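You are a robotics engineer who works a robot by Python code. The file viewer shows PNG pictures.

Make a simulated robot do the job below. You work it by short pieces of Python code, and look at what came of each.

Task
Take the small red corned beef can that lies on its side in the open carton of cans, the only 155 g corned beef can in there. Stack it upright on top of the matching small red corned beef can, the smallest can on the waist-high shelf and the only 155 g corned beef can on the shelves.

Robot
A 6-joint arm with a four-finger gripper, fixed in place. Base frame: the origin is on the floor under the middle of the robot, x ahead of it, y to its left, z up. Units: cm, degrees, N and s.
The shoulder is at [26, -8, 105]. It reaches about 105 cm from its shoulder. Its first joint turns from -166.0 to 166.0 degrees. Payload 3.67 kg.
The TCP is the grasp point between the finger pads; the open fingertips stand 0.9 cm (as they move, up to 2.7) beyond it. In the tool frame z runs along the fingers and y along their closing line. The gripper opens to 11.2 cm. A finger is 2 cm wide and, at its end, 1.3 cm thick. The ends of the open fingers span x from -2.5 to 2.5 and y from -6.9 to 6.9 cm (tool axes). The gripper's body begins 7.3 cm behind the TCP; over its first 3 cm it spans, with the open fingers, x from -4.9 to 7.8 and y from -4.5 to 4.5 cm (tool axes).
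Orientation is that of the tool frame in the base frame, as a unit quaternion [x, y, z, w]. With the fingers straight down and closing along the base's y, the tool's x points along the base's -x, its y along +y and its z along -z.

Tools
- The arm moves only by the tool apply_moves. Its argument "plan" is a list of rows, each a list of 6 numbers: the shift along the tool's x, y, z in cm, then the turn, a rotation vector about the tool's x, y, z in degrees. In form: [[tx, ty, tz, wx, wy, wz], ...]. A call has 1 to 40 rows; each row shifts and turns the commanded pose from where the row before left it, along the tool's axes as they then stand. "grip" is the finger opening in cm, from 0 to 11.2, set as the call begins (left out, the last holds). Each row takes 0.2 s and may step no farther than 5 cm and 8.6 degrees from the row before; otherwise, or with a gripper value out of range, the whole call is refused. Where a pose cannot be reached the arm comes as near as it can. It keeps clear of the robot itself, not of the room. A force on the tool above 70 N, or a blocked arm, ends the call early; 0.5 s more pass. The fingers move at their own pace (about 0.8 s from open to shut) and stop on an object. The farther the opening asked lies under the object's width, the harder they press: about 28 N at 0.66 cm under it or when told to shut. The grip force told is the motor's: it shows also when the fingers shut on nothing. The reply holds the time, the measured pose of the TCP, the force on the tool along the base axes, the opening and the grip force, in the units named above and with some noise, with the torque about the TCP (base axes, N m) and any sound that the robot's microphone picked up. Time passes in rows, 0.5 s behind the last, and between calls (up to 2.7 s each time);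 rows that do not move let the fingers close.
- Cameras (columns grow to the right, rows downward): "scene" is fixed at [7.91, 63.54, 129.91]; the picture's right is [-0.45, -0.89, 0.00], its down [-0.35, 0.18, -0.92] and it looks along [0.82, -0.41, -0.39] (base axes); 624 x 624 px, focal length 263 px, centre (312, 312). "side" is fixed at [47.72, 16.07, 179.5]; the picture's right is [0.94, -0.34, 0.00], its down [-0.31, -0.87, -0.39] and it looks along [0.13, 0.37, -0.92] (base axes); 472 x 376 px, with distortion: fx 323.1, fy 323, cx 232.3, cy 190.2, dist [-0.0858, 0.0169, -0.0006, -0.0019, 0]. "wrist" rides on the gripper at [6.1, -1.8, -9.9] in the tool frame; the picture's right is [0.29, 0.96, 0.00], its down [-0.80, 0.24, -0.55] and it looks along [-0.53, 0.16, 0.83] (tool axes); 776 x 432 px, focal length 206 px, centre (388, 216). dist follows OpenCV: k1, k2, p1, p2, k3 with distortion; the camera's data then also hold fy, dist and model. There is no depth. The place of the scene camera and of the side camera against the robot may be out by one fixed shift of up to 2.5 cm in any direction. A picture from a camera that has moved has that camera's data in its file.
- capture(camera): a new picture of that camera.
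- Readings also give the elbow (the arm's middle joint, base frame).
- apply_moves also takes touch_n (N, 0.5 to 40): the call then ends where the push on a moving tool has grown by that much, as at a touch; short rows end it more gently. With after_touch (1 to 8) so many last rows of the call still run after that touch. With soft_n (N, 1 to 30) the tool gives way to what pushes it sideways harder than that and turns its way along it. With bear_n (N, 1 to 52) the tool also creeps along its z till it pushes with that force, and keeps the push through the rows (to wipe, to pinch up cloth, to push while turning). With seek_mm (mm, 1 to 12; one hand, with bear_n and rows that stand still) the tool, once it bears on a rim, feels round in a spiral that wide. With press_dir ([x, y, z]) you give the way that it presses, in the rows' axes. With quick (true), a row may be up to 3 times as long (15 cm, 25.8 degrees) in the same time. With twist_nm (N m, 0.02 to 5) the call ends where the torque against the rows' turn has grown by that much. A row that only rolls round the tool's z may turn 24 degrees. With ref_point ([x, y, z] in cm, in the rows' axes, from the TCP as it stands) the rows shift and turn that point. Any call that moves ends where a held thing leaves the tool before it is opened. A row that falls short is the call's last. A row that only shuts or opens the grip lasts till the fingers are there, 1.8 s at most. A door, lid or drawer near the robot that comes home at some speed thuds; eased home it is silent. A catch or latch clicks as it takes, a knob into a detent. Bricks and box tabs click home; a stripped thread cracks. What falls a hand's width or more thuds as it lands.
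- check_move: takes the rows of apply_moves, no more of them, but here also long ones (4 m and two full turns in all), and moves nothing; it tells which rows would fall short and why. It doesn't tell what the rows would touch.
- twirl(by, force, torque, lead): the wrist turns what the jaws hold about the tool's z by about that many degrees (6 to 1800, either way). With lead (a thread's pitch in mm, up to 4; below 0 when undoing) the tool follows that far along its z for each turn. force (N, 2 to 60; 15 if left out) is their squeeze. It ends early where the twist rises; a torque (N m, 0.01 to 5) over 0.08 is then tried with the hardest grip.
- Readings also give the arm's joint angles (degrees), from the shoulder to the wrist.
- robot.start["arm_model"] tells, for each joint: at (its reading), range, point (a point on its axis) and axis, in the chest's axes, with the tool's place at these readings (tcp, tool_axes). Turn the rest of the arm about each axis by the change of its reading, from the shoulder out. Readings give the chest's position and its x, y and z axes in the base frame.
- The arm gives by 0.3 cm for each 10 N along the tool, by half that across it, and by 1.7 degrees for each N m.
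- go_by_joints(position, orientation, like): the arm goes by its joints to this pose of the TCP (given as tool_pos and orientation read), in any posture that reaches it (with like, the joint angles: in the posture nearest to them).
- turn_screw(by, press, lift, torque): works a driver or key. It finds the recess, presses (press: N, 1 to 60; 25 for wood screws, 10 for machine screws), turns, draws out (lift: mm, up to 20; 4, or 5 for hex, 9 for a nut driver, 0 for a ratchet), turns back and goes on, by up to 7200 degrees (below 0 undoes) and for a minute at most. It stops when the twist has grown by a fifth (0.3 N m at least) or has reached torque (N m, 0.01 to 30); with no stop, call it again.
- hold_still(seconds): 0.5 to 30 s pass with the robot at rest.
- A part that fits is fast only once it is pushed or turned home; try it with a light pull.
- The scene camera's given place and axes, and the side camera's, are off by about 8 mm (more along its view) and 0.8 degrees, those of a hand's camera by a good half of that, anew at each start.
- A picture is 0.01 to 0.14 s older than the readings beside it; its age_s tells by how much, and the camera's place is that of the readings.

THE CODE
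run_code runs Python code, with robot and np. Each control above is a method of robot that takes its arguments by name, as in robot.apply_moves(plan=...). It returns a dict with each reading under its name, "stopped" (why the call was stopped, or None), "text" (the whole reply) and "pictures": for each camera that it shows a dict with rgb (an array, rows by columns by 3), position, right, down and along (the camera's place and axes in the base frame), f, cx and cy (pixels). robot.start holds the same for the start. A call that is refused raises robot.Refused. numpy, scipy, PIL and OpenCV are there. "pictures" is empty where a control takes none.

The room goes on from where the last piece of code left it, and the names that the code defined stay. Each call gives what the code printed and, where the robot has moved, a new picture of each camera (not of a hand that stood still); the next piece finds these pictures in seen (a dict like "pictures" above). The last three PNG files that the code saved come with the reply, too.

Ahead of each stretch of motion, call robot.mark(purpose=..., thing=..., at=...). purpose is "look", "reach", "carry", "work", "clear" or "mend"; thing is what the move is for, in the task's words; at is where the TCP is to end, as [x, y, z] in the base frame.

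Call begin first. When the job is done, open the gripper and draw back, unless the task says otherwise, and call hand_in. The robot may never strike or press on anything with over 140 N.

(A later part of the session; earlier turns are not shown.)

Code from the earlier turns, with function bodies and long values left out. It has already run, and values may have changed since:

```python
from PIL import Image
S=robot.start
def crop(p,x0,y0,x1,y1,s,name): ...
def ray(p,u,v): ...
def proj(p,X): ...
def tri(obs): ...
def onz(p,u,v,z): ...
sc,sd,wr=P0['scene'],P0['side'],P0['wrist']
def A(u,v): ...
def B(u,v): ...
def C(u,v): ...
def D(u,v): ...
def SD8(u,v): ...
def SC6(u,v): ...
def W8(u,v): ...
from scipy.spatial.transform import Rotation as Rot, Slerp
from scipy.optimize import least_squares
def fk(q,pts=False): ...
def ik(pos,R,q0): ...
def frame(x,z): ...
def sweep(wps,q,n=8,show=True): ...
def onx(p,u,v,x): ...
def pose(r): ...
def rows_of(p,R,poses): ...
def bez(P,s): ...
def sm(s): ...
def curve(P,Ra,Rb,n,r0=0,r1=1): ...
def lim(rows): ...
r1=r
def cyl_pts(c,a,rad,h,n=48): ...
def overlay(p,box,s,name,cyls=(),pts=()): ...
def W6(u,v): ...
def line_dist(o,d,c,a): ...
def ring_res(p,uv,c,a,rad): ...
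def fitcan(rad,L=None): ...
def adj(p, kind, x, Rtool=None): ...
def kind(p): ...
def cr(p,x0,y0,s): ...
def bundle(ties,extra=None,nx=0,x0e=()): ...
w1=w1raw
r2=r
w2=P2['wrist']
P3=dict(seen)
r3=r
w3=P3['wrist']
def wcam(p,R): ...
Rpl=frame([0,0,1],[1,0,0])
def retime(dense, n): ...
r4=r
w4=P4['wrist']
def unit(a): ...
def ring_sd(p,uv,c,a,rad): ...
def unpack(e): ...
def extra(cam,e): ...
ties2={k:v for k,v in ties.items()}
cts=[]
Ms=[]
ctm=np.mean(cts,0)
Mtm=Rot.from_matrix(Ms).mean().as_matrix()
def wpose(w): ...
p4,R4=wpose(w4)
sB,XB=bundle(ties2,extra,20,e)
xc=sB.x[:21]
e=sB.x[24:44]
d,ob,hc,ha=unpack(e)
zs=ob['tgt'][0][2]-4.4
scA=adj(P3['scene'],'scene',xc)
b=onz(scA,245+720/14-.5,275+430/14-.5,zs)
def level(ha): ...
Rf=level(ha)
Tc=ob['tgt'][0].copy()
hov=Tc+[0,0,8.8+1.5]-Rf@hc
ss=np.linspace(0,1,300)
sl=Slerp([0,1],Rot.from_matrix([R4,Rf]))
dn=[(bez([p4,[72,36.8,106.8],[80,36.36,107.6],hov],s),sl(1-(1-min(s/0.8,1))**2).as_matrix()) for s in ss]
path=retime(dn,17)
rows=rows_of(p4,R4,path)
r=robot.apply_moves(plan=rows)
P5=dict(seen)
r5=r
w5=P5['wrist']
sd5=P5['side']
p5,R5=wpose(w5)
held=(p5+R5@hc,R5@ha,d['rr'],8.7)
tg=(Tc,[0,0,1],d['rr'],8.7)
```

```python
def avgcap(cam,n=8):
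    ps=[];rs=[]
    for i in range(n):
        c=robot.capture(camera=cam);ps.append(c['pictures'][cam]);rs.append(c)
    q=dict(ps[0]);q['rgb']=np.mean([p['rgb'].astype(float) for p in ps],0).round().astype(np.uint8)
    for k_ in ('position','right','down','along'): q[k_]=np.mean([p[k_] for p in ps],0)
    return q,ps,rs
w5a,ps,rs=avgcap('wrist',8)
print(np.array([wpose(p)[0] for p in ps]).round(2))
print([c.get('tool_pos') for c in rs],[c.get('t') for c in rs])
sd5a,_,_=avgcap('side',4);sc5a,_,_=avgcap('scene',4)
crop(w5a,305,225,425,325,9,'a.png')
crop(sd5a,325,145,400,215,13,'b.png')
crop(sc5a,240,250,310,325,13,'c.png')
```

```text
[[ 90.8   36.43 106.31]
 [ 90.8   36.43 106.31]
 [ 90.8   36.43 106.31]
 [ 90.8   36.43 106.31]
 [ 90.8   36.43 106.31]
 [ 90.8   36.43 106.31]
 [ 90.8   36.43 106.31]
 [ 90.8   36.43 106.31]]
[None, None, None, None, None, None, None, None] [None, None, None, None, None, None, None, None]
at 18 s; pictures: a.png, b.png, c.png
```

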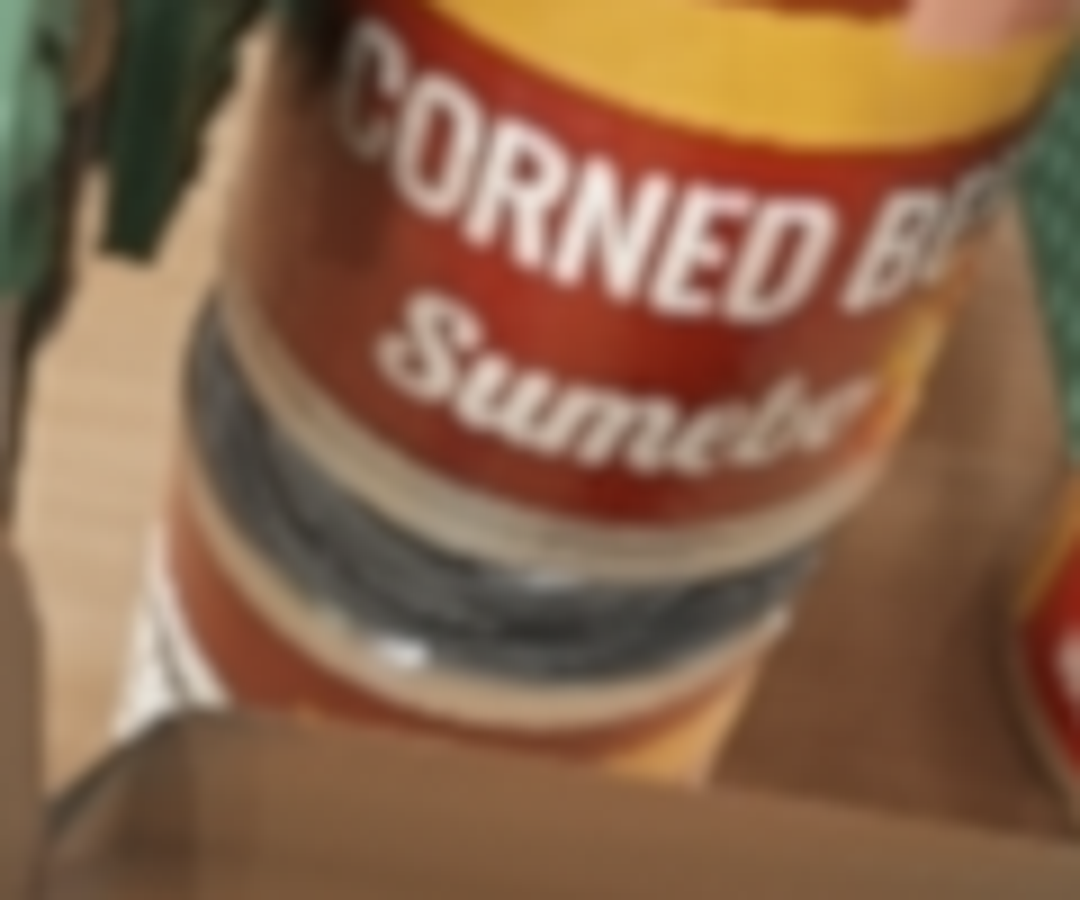

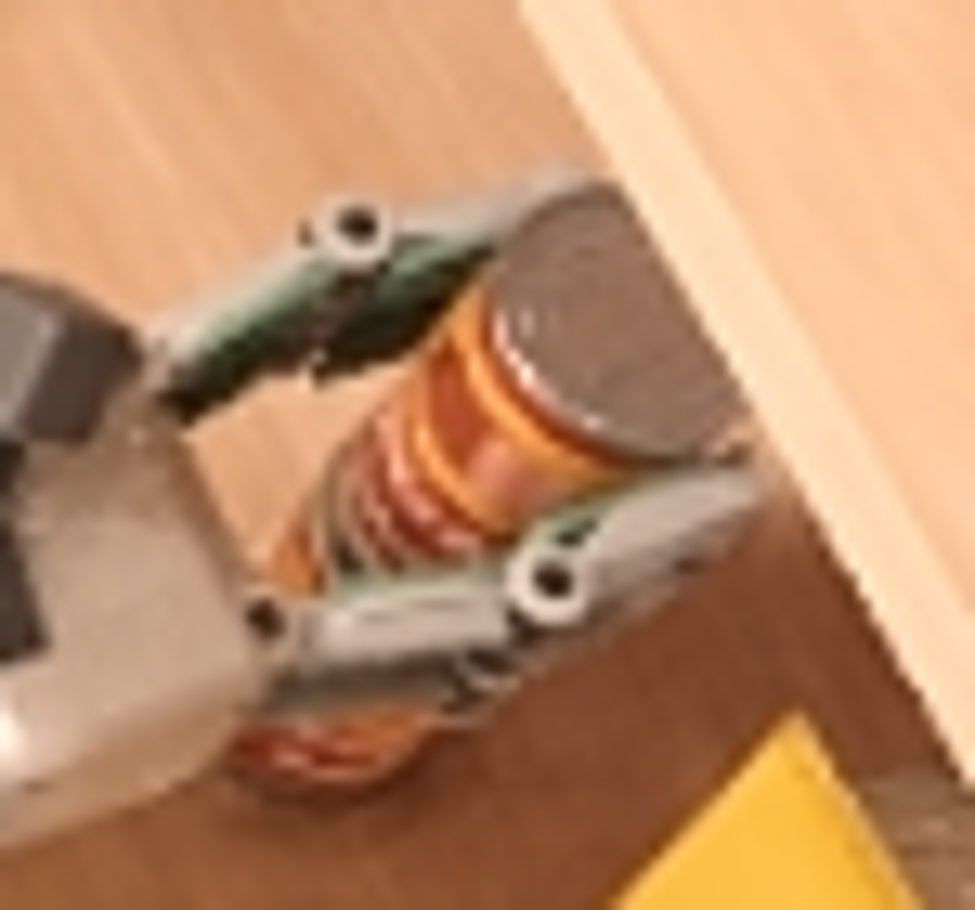

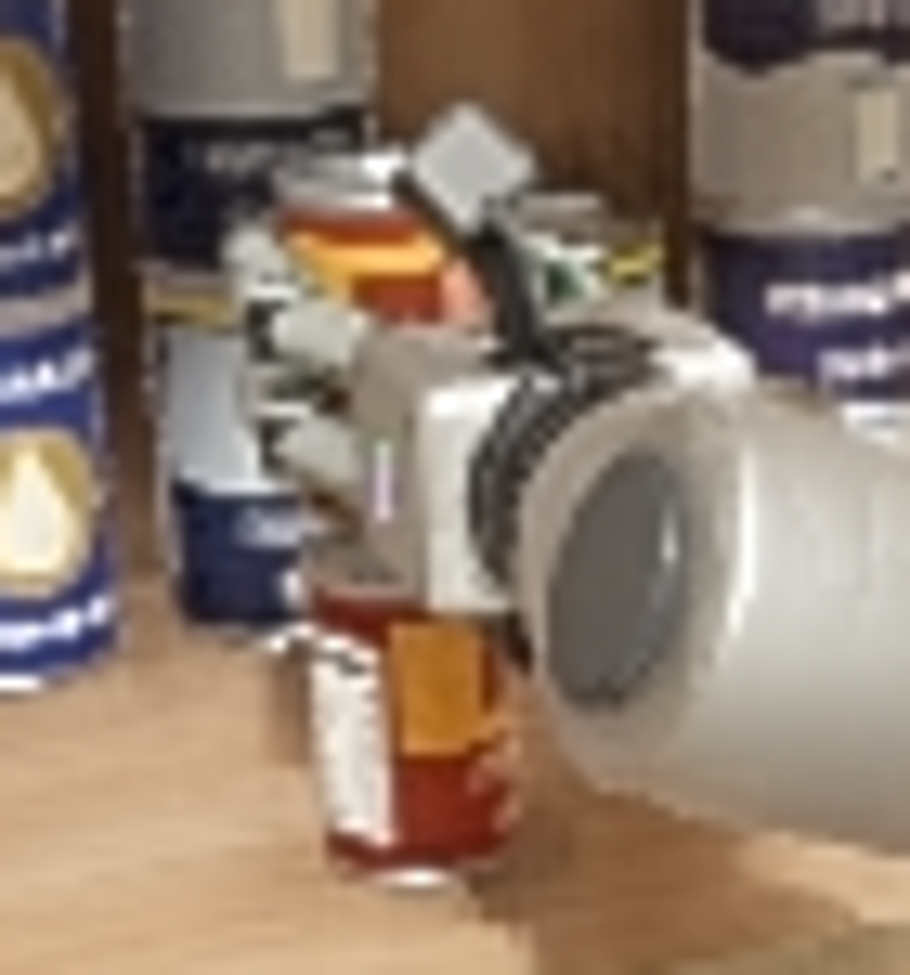

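```python
Wa=cr(w5a,305,225,9);Wb=cr(w5a,305,95,5);Sd5=cr(sd5a,325,145,13);Sc5=cr(sc5a,240,250,13)
obs5=[
('tgt','lt',Wa,[(240,580),(300,643),(400,700),(500,730),(600,728),(700,693),(750,662)]),
('tgt','side',Wa,[(178,460),(160,535),(135,650),(115,725),(770,645),(745,705),(715,772)]),
('tgt','top',Wa,[(183,390),(195,325),(212,292),(818,570)]),
('tgt','yt',Wa,[(620,762),(700,725)]),
('held','lb',Wa,[(290,370),(400,460),(500,505),(620,528),(720,522),(800,495)]),
('held','bot',Wa,[(240,365),(320,465),(420,535),(520,568),(640,583),(740,568),(830,525)]),
('held','yb',Wa,[(440,10),(560,85),(700,133),(850,150),(950,142),(1020,112)]),
('held','side',Wa,[(235,190),(222,260),(960,310),(915,420)]),
('held','lt',Wb,[(325,200),(425,250),(525,287),(625,315),(725,328)]),
('held','yt',Wb,[(275,251),(325,285),(425,333),(525,368),(625,390),(725,394)]),
('held','top',Wb,[(275,65),(375,78),(475,105),(575,143),(675,183),(775,233)]),
('held','side',Wb,[(253,160),(230,260),(775,327),(743,395),(697,485)]),
('held','lt',Sd5,[(490,310),(510,375),(570,430),(630,455)]),
('held','top',Sd5,[(500,262),(540,205),(590,185)]),
('held','yb',Sd5,[(415,440),(440,500),(490,535)]),
('held','lt',Sc5,[(300,210),(360,212)]),
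('held','yt',Sc5,[(300,235),(370,243),(430,240)]),
('tgt','lt',Sc5,[(330,593),(380,598)]),('tgt','yt',Sc5,[(400,625),(470,620)]),('tgt','yb',Sc5,[(410,755),(470,750)]),
]
OB5=[(o,f,c(0,0)[0],np.array([c(*uv)[1:] for uv in pts])) for o,f,c,pts in obs5]
p5m,R5m=pose(r5)
def extra5(cam,e_):
    res=extra(cam,e_[:20]);d,ob,hc,ha=unpack(e_[:20]);dp=e_[20:23];dr=e_[23:26]
    dR=Rot.from_rotvec(np.radians(dr)).as_matrix()
    pp=p5+dp;RR=dR@R5
    res+=list((pp-(p5+p5m)/2)/.15)+list(dr/.15)
    ob['held']=(pp+RR@hc,RR@ha)
    qw=dict(cam(w5a));qw['position']=pp+dR@(qw['position']-p5)
    for k_ in('right','down','along'): qw[k_]=dR@qw[k_]
    for o,f,p,uv in OB5:
        c,a=ob[o];q=qw if p is w5a else cam(p);sg=.45 if kind(p)=='wrist' else .35
        if f=='side':
            res+=[(line_dist(*ray(q,*x),c,a)-d['r'])*q['f']/np.linalg.norm(c-q['position'])/.5 for x in uv]
        else:
            res+=list(ring_sd(q,uv,c+a*d[f],a,d['rr'] if f in('top','bot') else d['r'])/sg)
    return res
s5,X5=bundle(ties2,extra5,26,np.r_[e,0.2,0,0,0,0,0])
e5=s5.x[24:50];xc5=s5.x[:21];d5,ob5,hc5,ha5=unpack(e5[:20])
RR=Rot.from_rotvec(np.radians(e5[23:])).as_matrix()@R5;pp=p5+e5[20:23]
print(pp,e5[23:],hc5,ha5,RR@ha5,ob5['tgt'][0])
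off=(ob5['tgt'][0]+[0,0,4.4])-(pp+RR@(hc5-4.4*ha5));print('target top - held bottom',off.round(2))
print(s5.fun[-85:].round(1))
# wrist picture alone
qw=adj(w5a,'wrist',xc5)
def f(x):
    o_={'held':(x[:3],R5@ha5),'tgt':(x[3:6],np.array([0,0,1.]))};res=[]
    for o,ft,p,uv in OB5:
        if p is not w5a: continue
        c,a=o_[o]
        if ft=='side': res+=[(line_dist(*ray(qw,*y),c,a)-d5['r'])*206/np.linalg.norm(c-qw['position']) for y in uv]
        else: res+=list(ring_sd(qw,uv,c+a*d5[ft],a,d5['rr'] if ft in('top','bot') else d5['r']))
    return res
s=least_squares(f,np.r_[p5+R5@hc5,Tc]);print('wrist only',((s.x[3:]+[0,0,4.4])-(s.x[:3]-4.4*R5@ha5)).round(2),np.std(s.fun))
```

```text
[ 91.00762617  36.31125327 106.1599393 ] [-0.09821371 -0.12258155 -0.00464246] [-0.30056605 -0.00723253  1.06682311] [0.99994323 0.00282022 0.01027572] [ 0.00489487 -0.00215674  0.99998569] [92.13064438 36.39178661 95.7910966 ]
target top - held bottom [ 0.08  0.07 -1.27]
[-0.7 -0.7  0.6  0.6  0.2  1.  -0.2  0.4  1.   2.1 -0.3  0.4  0.9  0.8
  0.6  0.1  0.3 -0.1  0.1  1.3  0.5  0.2 -0.1 -0.6 -1.3  0.8  0.4  1.1
  0.3  0.6  0.4  0.6 -0.5  0.4  0.2 -0.4  0.  -0.8  0.5  0.3  1.7  4.
 -0.   0.7  0.5  0.1 -1.6 -0.   0.2  0.2  0.1 -0.6 -0.3  0.6  0.5  0.6
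 -1.  -0.9 -0.4 -0.9  0.  -0.1  0.4  0.1  0.2  0.4 -0.   0.7  0.4  0.6
  0.6 -0.3  1.7  1.2 -0.5 -1.6 -0.1 -0.   0.2  0.  -0.5  0.6  1.9 -0.1
  0.9]
wrist only [ 0.01  0.08 -1.14] 0.38822212977665255
at 18 s; pictures: none, as the robot has not moved
```

```python
steps=[np.array([0.02,0.025,-0.25]),np.array([0.02,0.025,-0.3]),np.array([0.01,0.025,-0.2]),np.array([0,0,-0.14])]+[np.array([0,0,-0.08])]*11
rows=[np.r_[R5.T@s_,0,0,0].tolist() for s_ in steps]
robot.mark(purpose='carry',thing='small red corned beef can, onto the matching can on the shelf',at=[91.1,36.5,105.1])
r=robot.apply_moves(plan=rows,touch_n=2.5)
print(r['text'])
```

```text
t: 21.5
tool_pos: [91.28, 36.53, 105.0]
orientation: [0.706, 0.0, 0.708, 0.0]
force: [0.7, 0.2, 0.8]
ft_torque: [0.0, 0.05, -0.01]
gripper_width: 5.18
gripper_force: 23.3
joint angles: [-42.6, 45.0, 0.0, 102.8, -132.6, 67.2, -23.0]
elbow: [50.3, 14.45, 132.14]
joints allow a turn about the tool's z of: [190.0, -150.0]
chest position: [26.23, 0.14, 104.95]
chest axes: [[1.0, 0.0, -0.0016], [0.0, 1.0, -0.0009], [0.0016, 0.0009, 1.0]]
stopped in row 13: the force on the tool changed by as much as was asked; the commanded pose now lies on the row's line, as far along as the tool got
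at 21 s; pictures: scene, wrist, side
```

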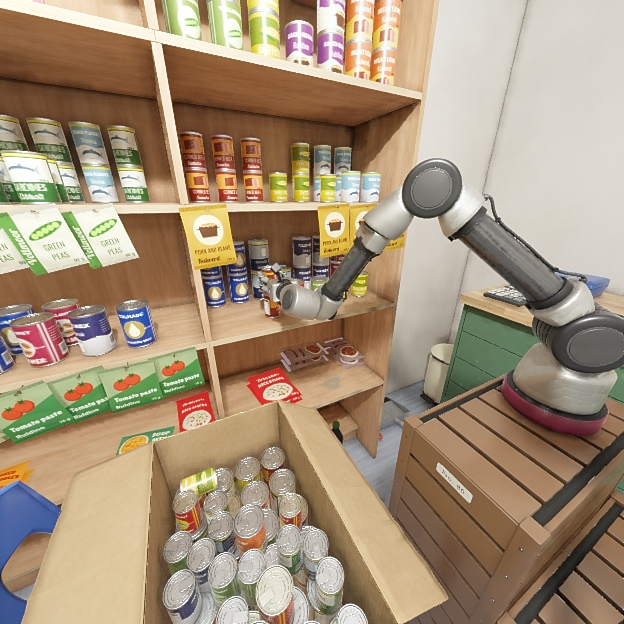

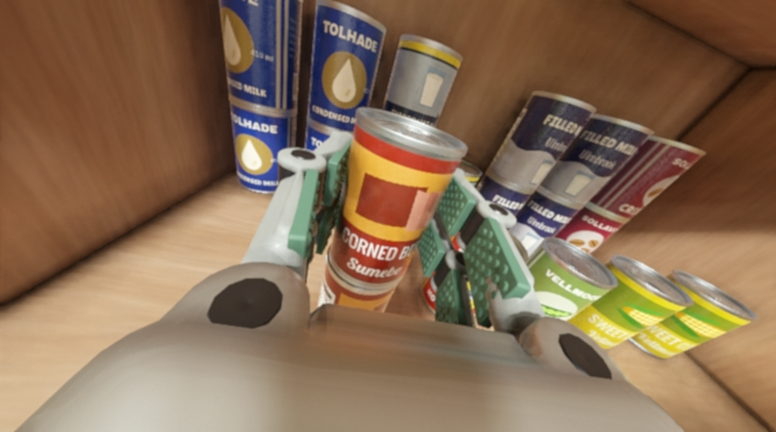

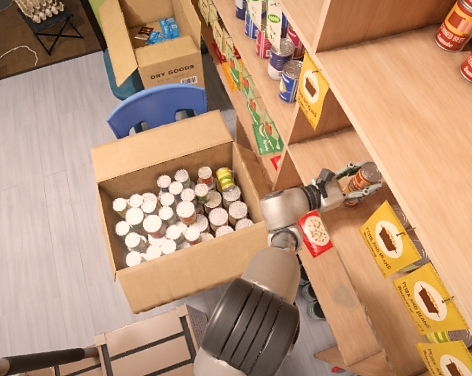

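```python
r6=r;P6=dict(seen)
crop(P6['wrist'],305,225,425,325,9,'a.png')
```

```text
at 21 s; pictures: a.png
```

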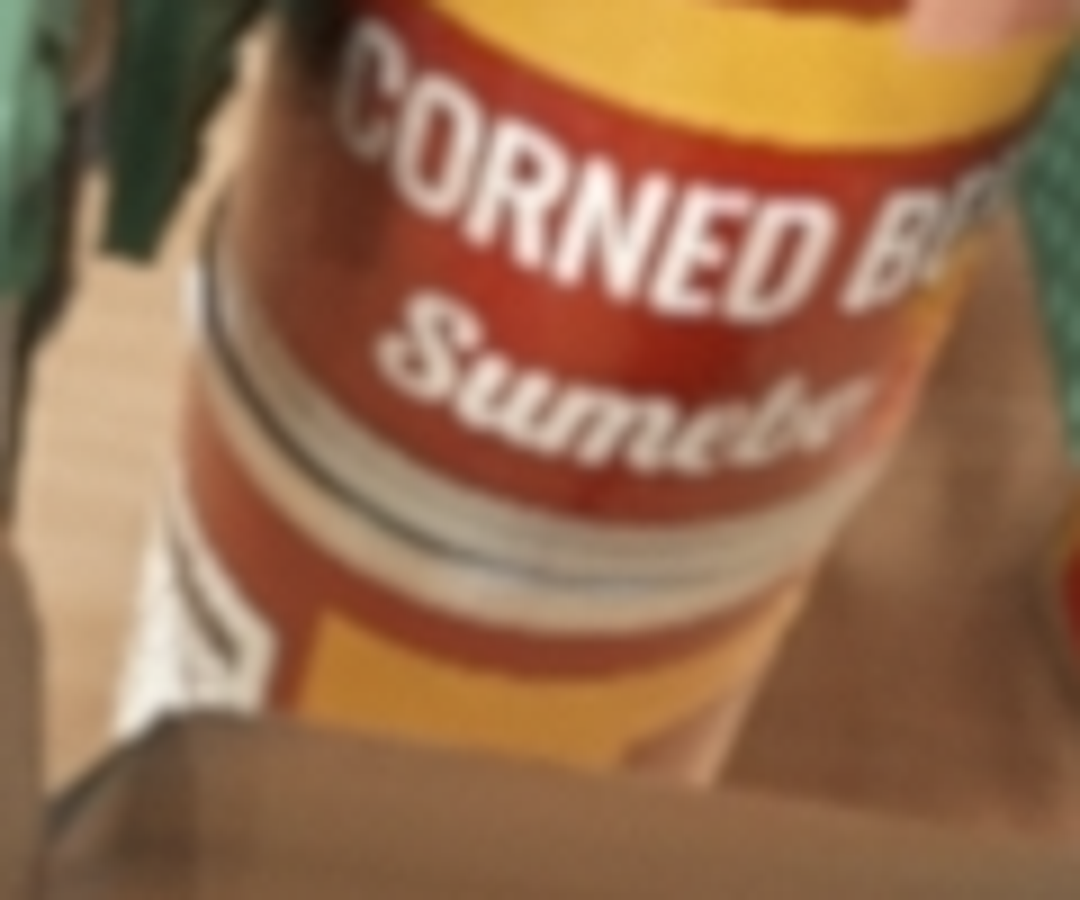

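```python
p,R=pose(r6)
end=p+[-21,0,1.0]
robot.mark(purpose='clear',thing='stacked corned beef can',at=end.round(1).tolist())
ro=robot.apply_moves(plan=[[0]*6],grip=9.0)
print(ro['text'])
if ro['gripper_width']>8:
    rows=rows_of(p,R,curve([p,p+[-8,0,0],p+[-14,0,0.3],end],R,R,12))
    r=robot.apply_moves(plan=rows)
    print(r['text'])
```

```text
t: 22.4
tool_pos: [91.25, 36.5, 105.0]
orientation: [0.706, 0.0, 0.708, 0.001]
force: [0.2, -0.9, 0.2]
mean force: [-0.08, 0.11, 0.06]
ft_torque: [-0.01, 0.01, -0.03]
gripper_width: 9.05
gripper_force: 0.0
joint angles: [-42.6, 45.0, 0.0, 102.9, -132.6, 67.2, -23.1]
elbow: [50.02, 14.25, 132.43]
joints allow a turn about the tool's z of: [190.0, -150.0]
chest position: [26.23, 0.14, 104.95]
chest axes: [[1.0, 0.0, -0.0016], [0.0, 1.0, -0.0009], [0.0016, 0.0009, 1.0]]
t: 25.1
tool_pos: [70.23, 36.49, 106.11]
orientation: [0.707, 0.0, 0.707, 0.0]
force: [-0.6, -0.2, 0.6]
ft_torque: [-0.03, 0.02, 0.01]
gripper_width: 9.05
gripper_force: 0.1
joint angles: [-61.6, 33.3, 0.0, 127.2, -117.0, 81.1, -17.3]
elbow: [38.77, 15.6, 138.1]
joints allow a turn about the tool's z of: [190.0, -150.0]
chest position: [26.2, 0.15, 104.96]
chest axes: [[1.0, 0.0, -0.0013], [0.0, 1.0, -0.0009], [0.0013, 0.0009, 1.0]]
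at 25 s; pictures: scene, wrist, side
```

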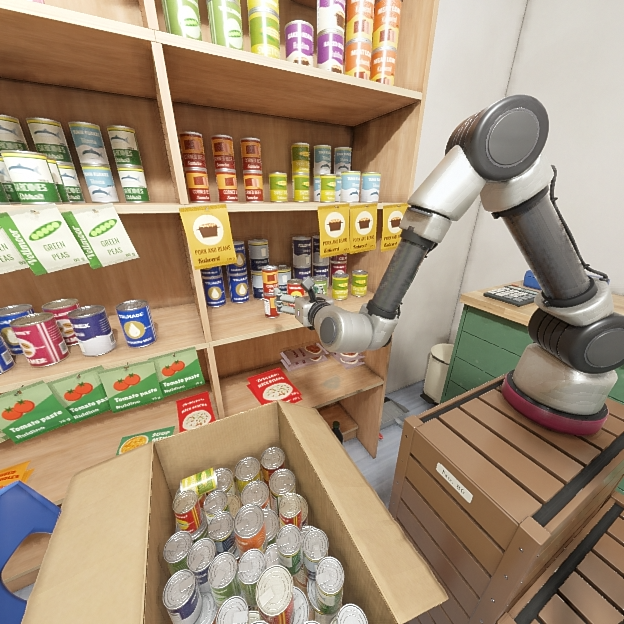

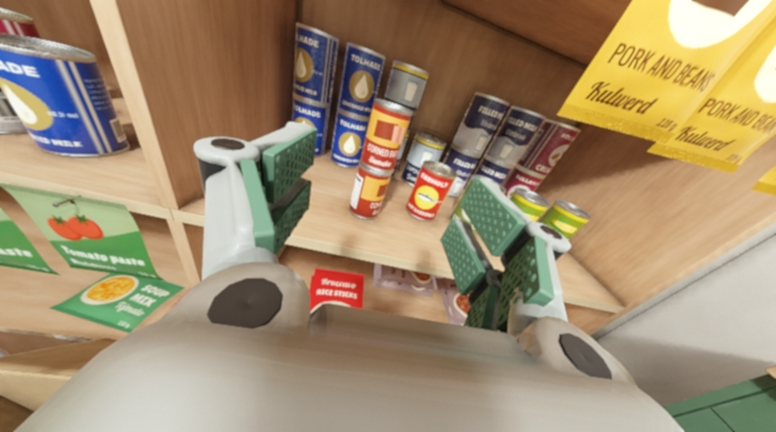

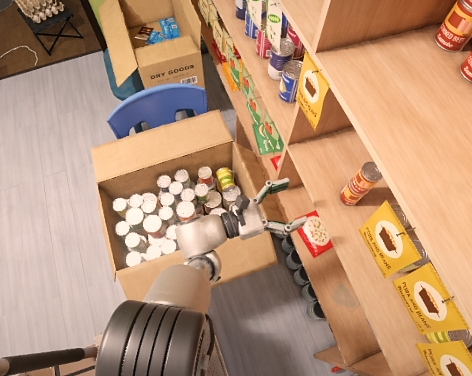

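```python
F=dict(seen);Tc5=ob5['tgt'][0]
cy=[(Tc5,[0,0,1],2.66,8.7),(Tc5+[0,0,8.8],[0,0,1],2.66,8.7)]
overlay(adj(F['side'],'side',xc5),(325,145,400,215),9,'a.png',cy)
crop(F['wrist'],330,85,440,230,6,'b.png')
a=np.hstack([sc['rgb'][420:624,140:380],F['scene']['rgb'][420:624,140:380]])
Image.fromarray(a).resize((a.shape[1]*3,a.shape[0]*3),Image.BICUBIC).save('c.png')
```

```text
at 25 s; pictures: a.png, b.png, c.png
```

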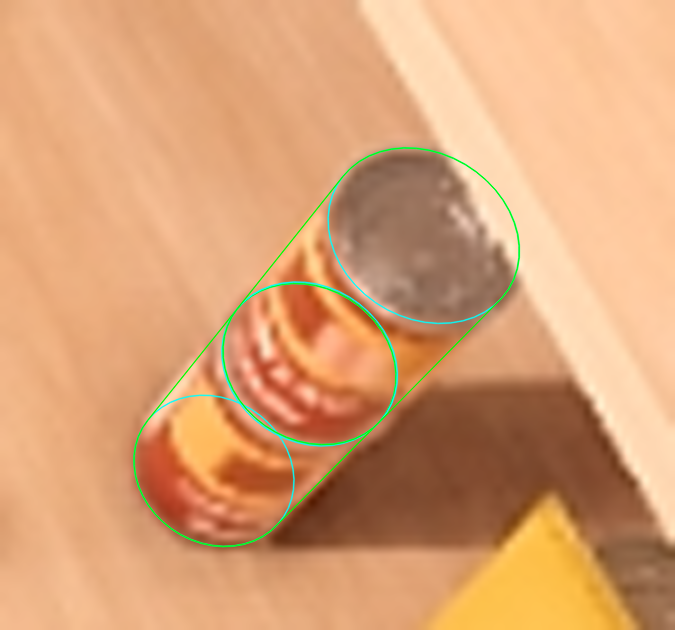

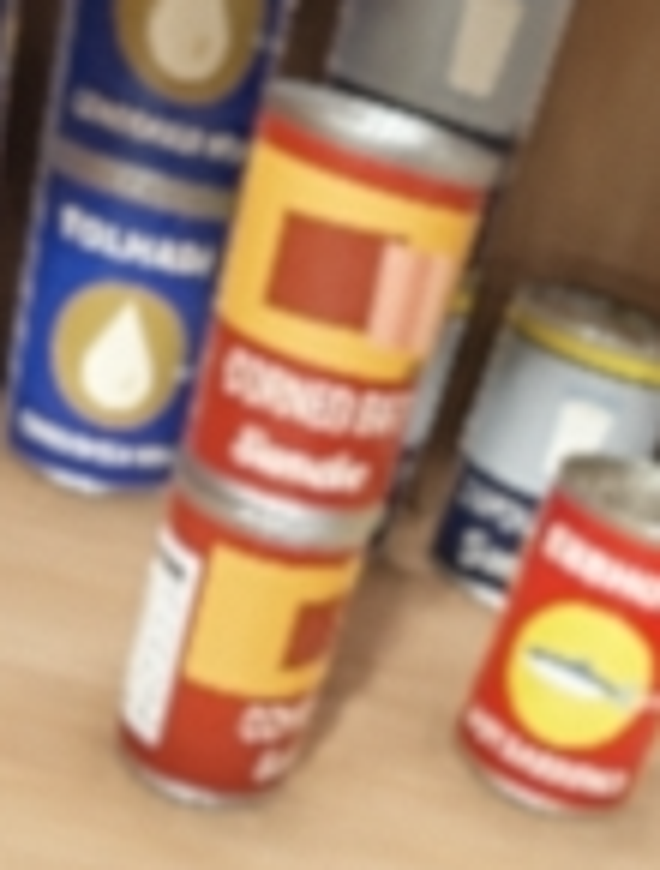

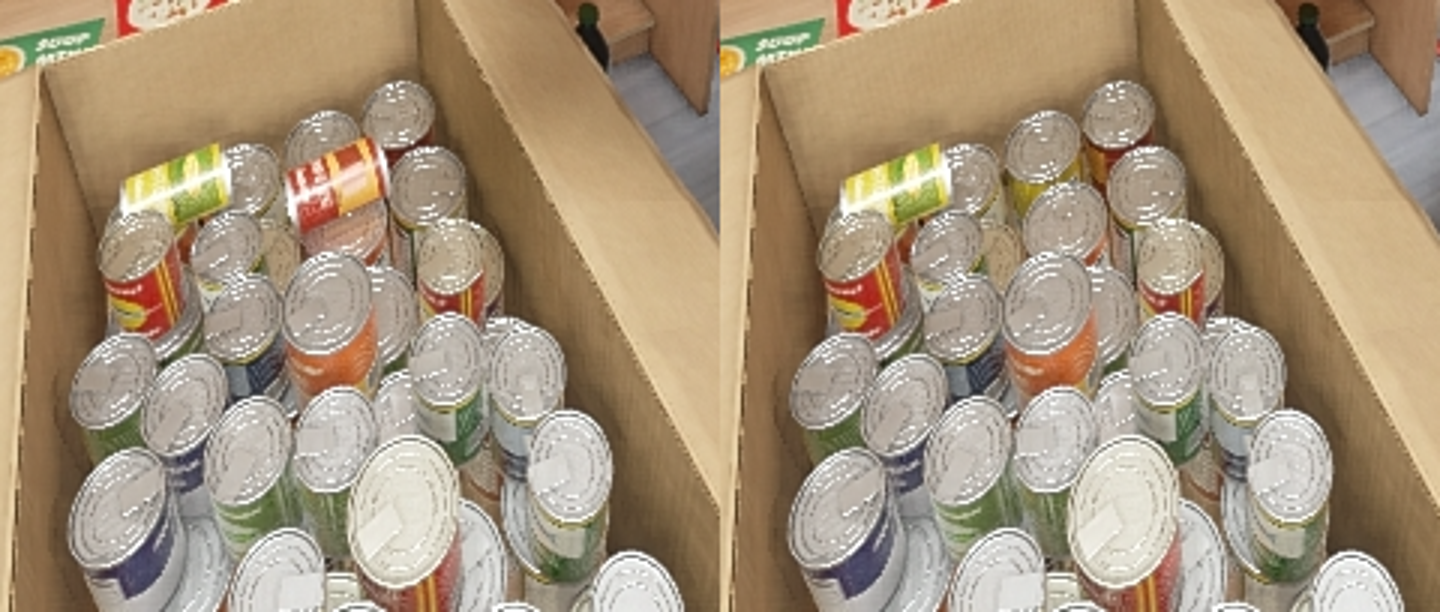

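Request:
hand_in()

```text
Handed in.
```

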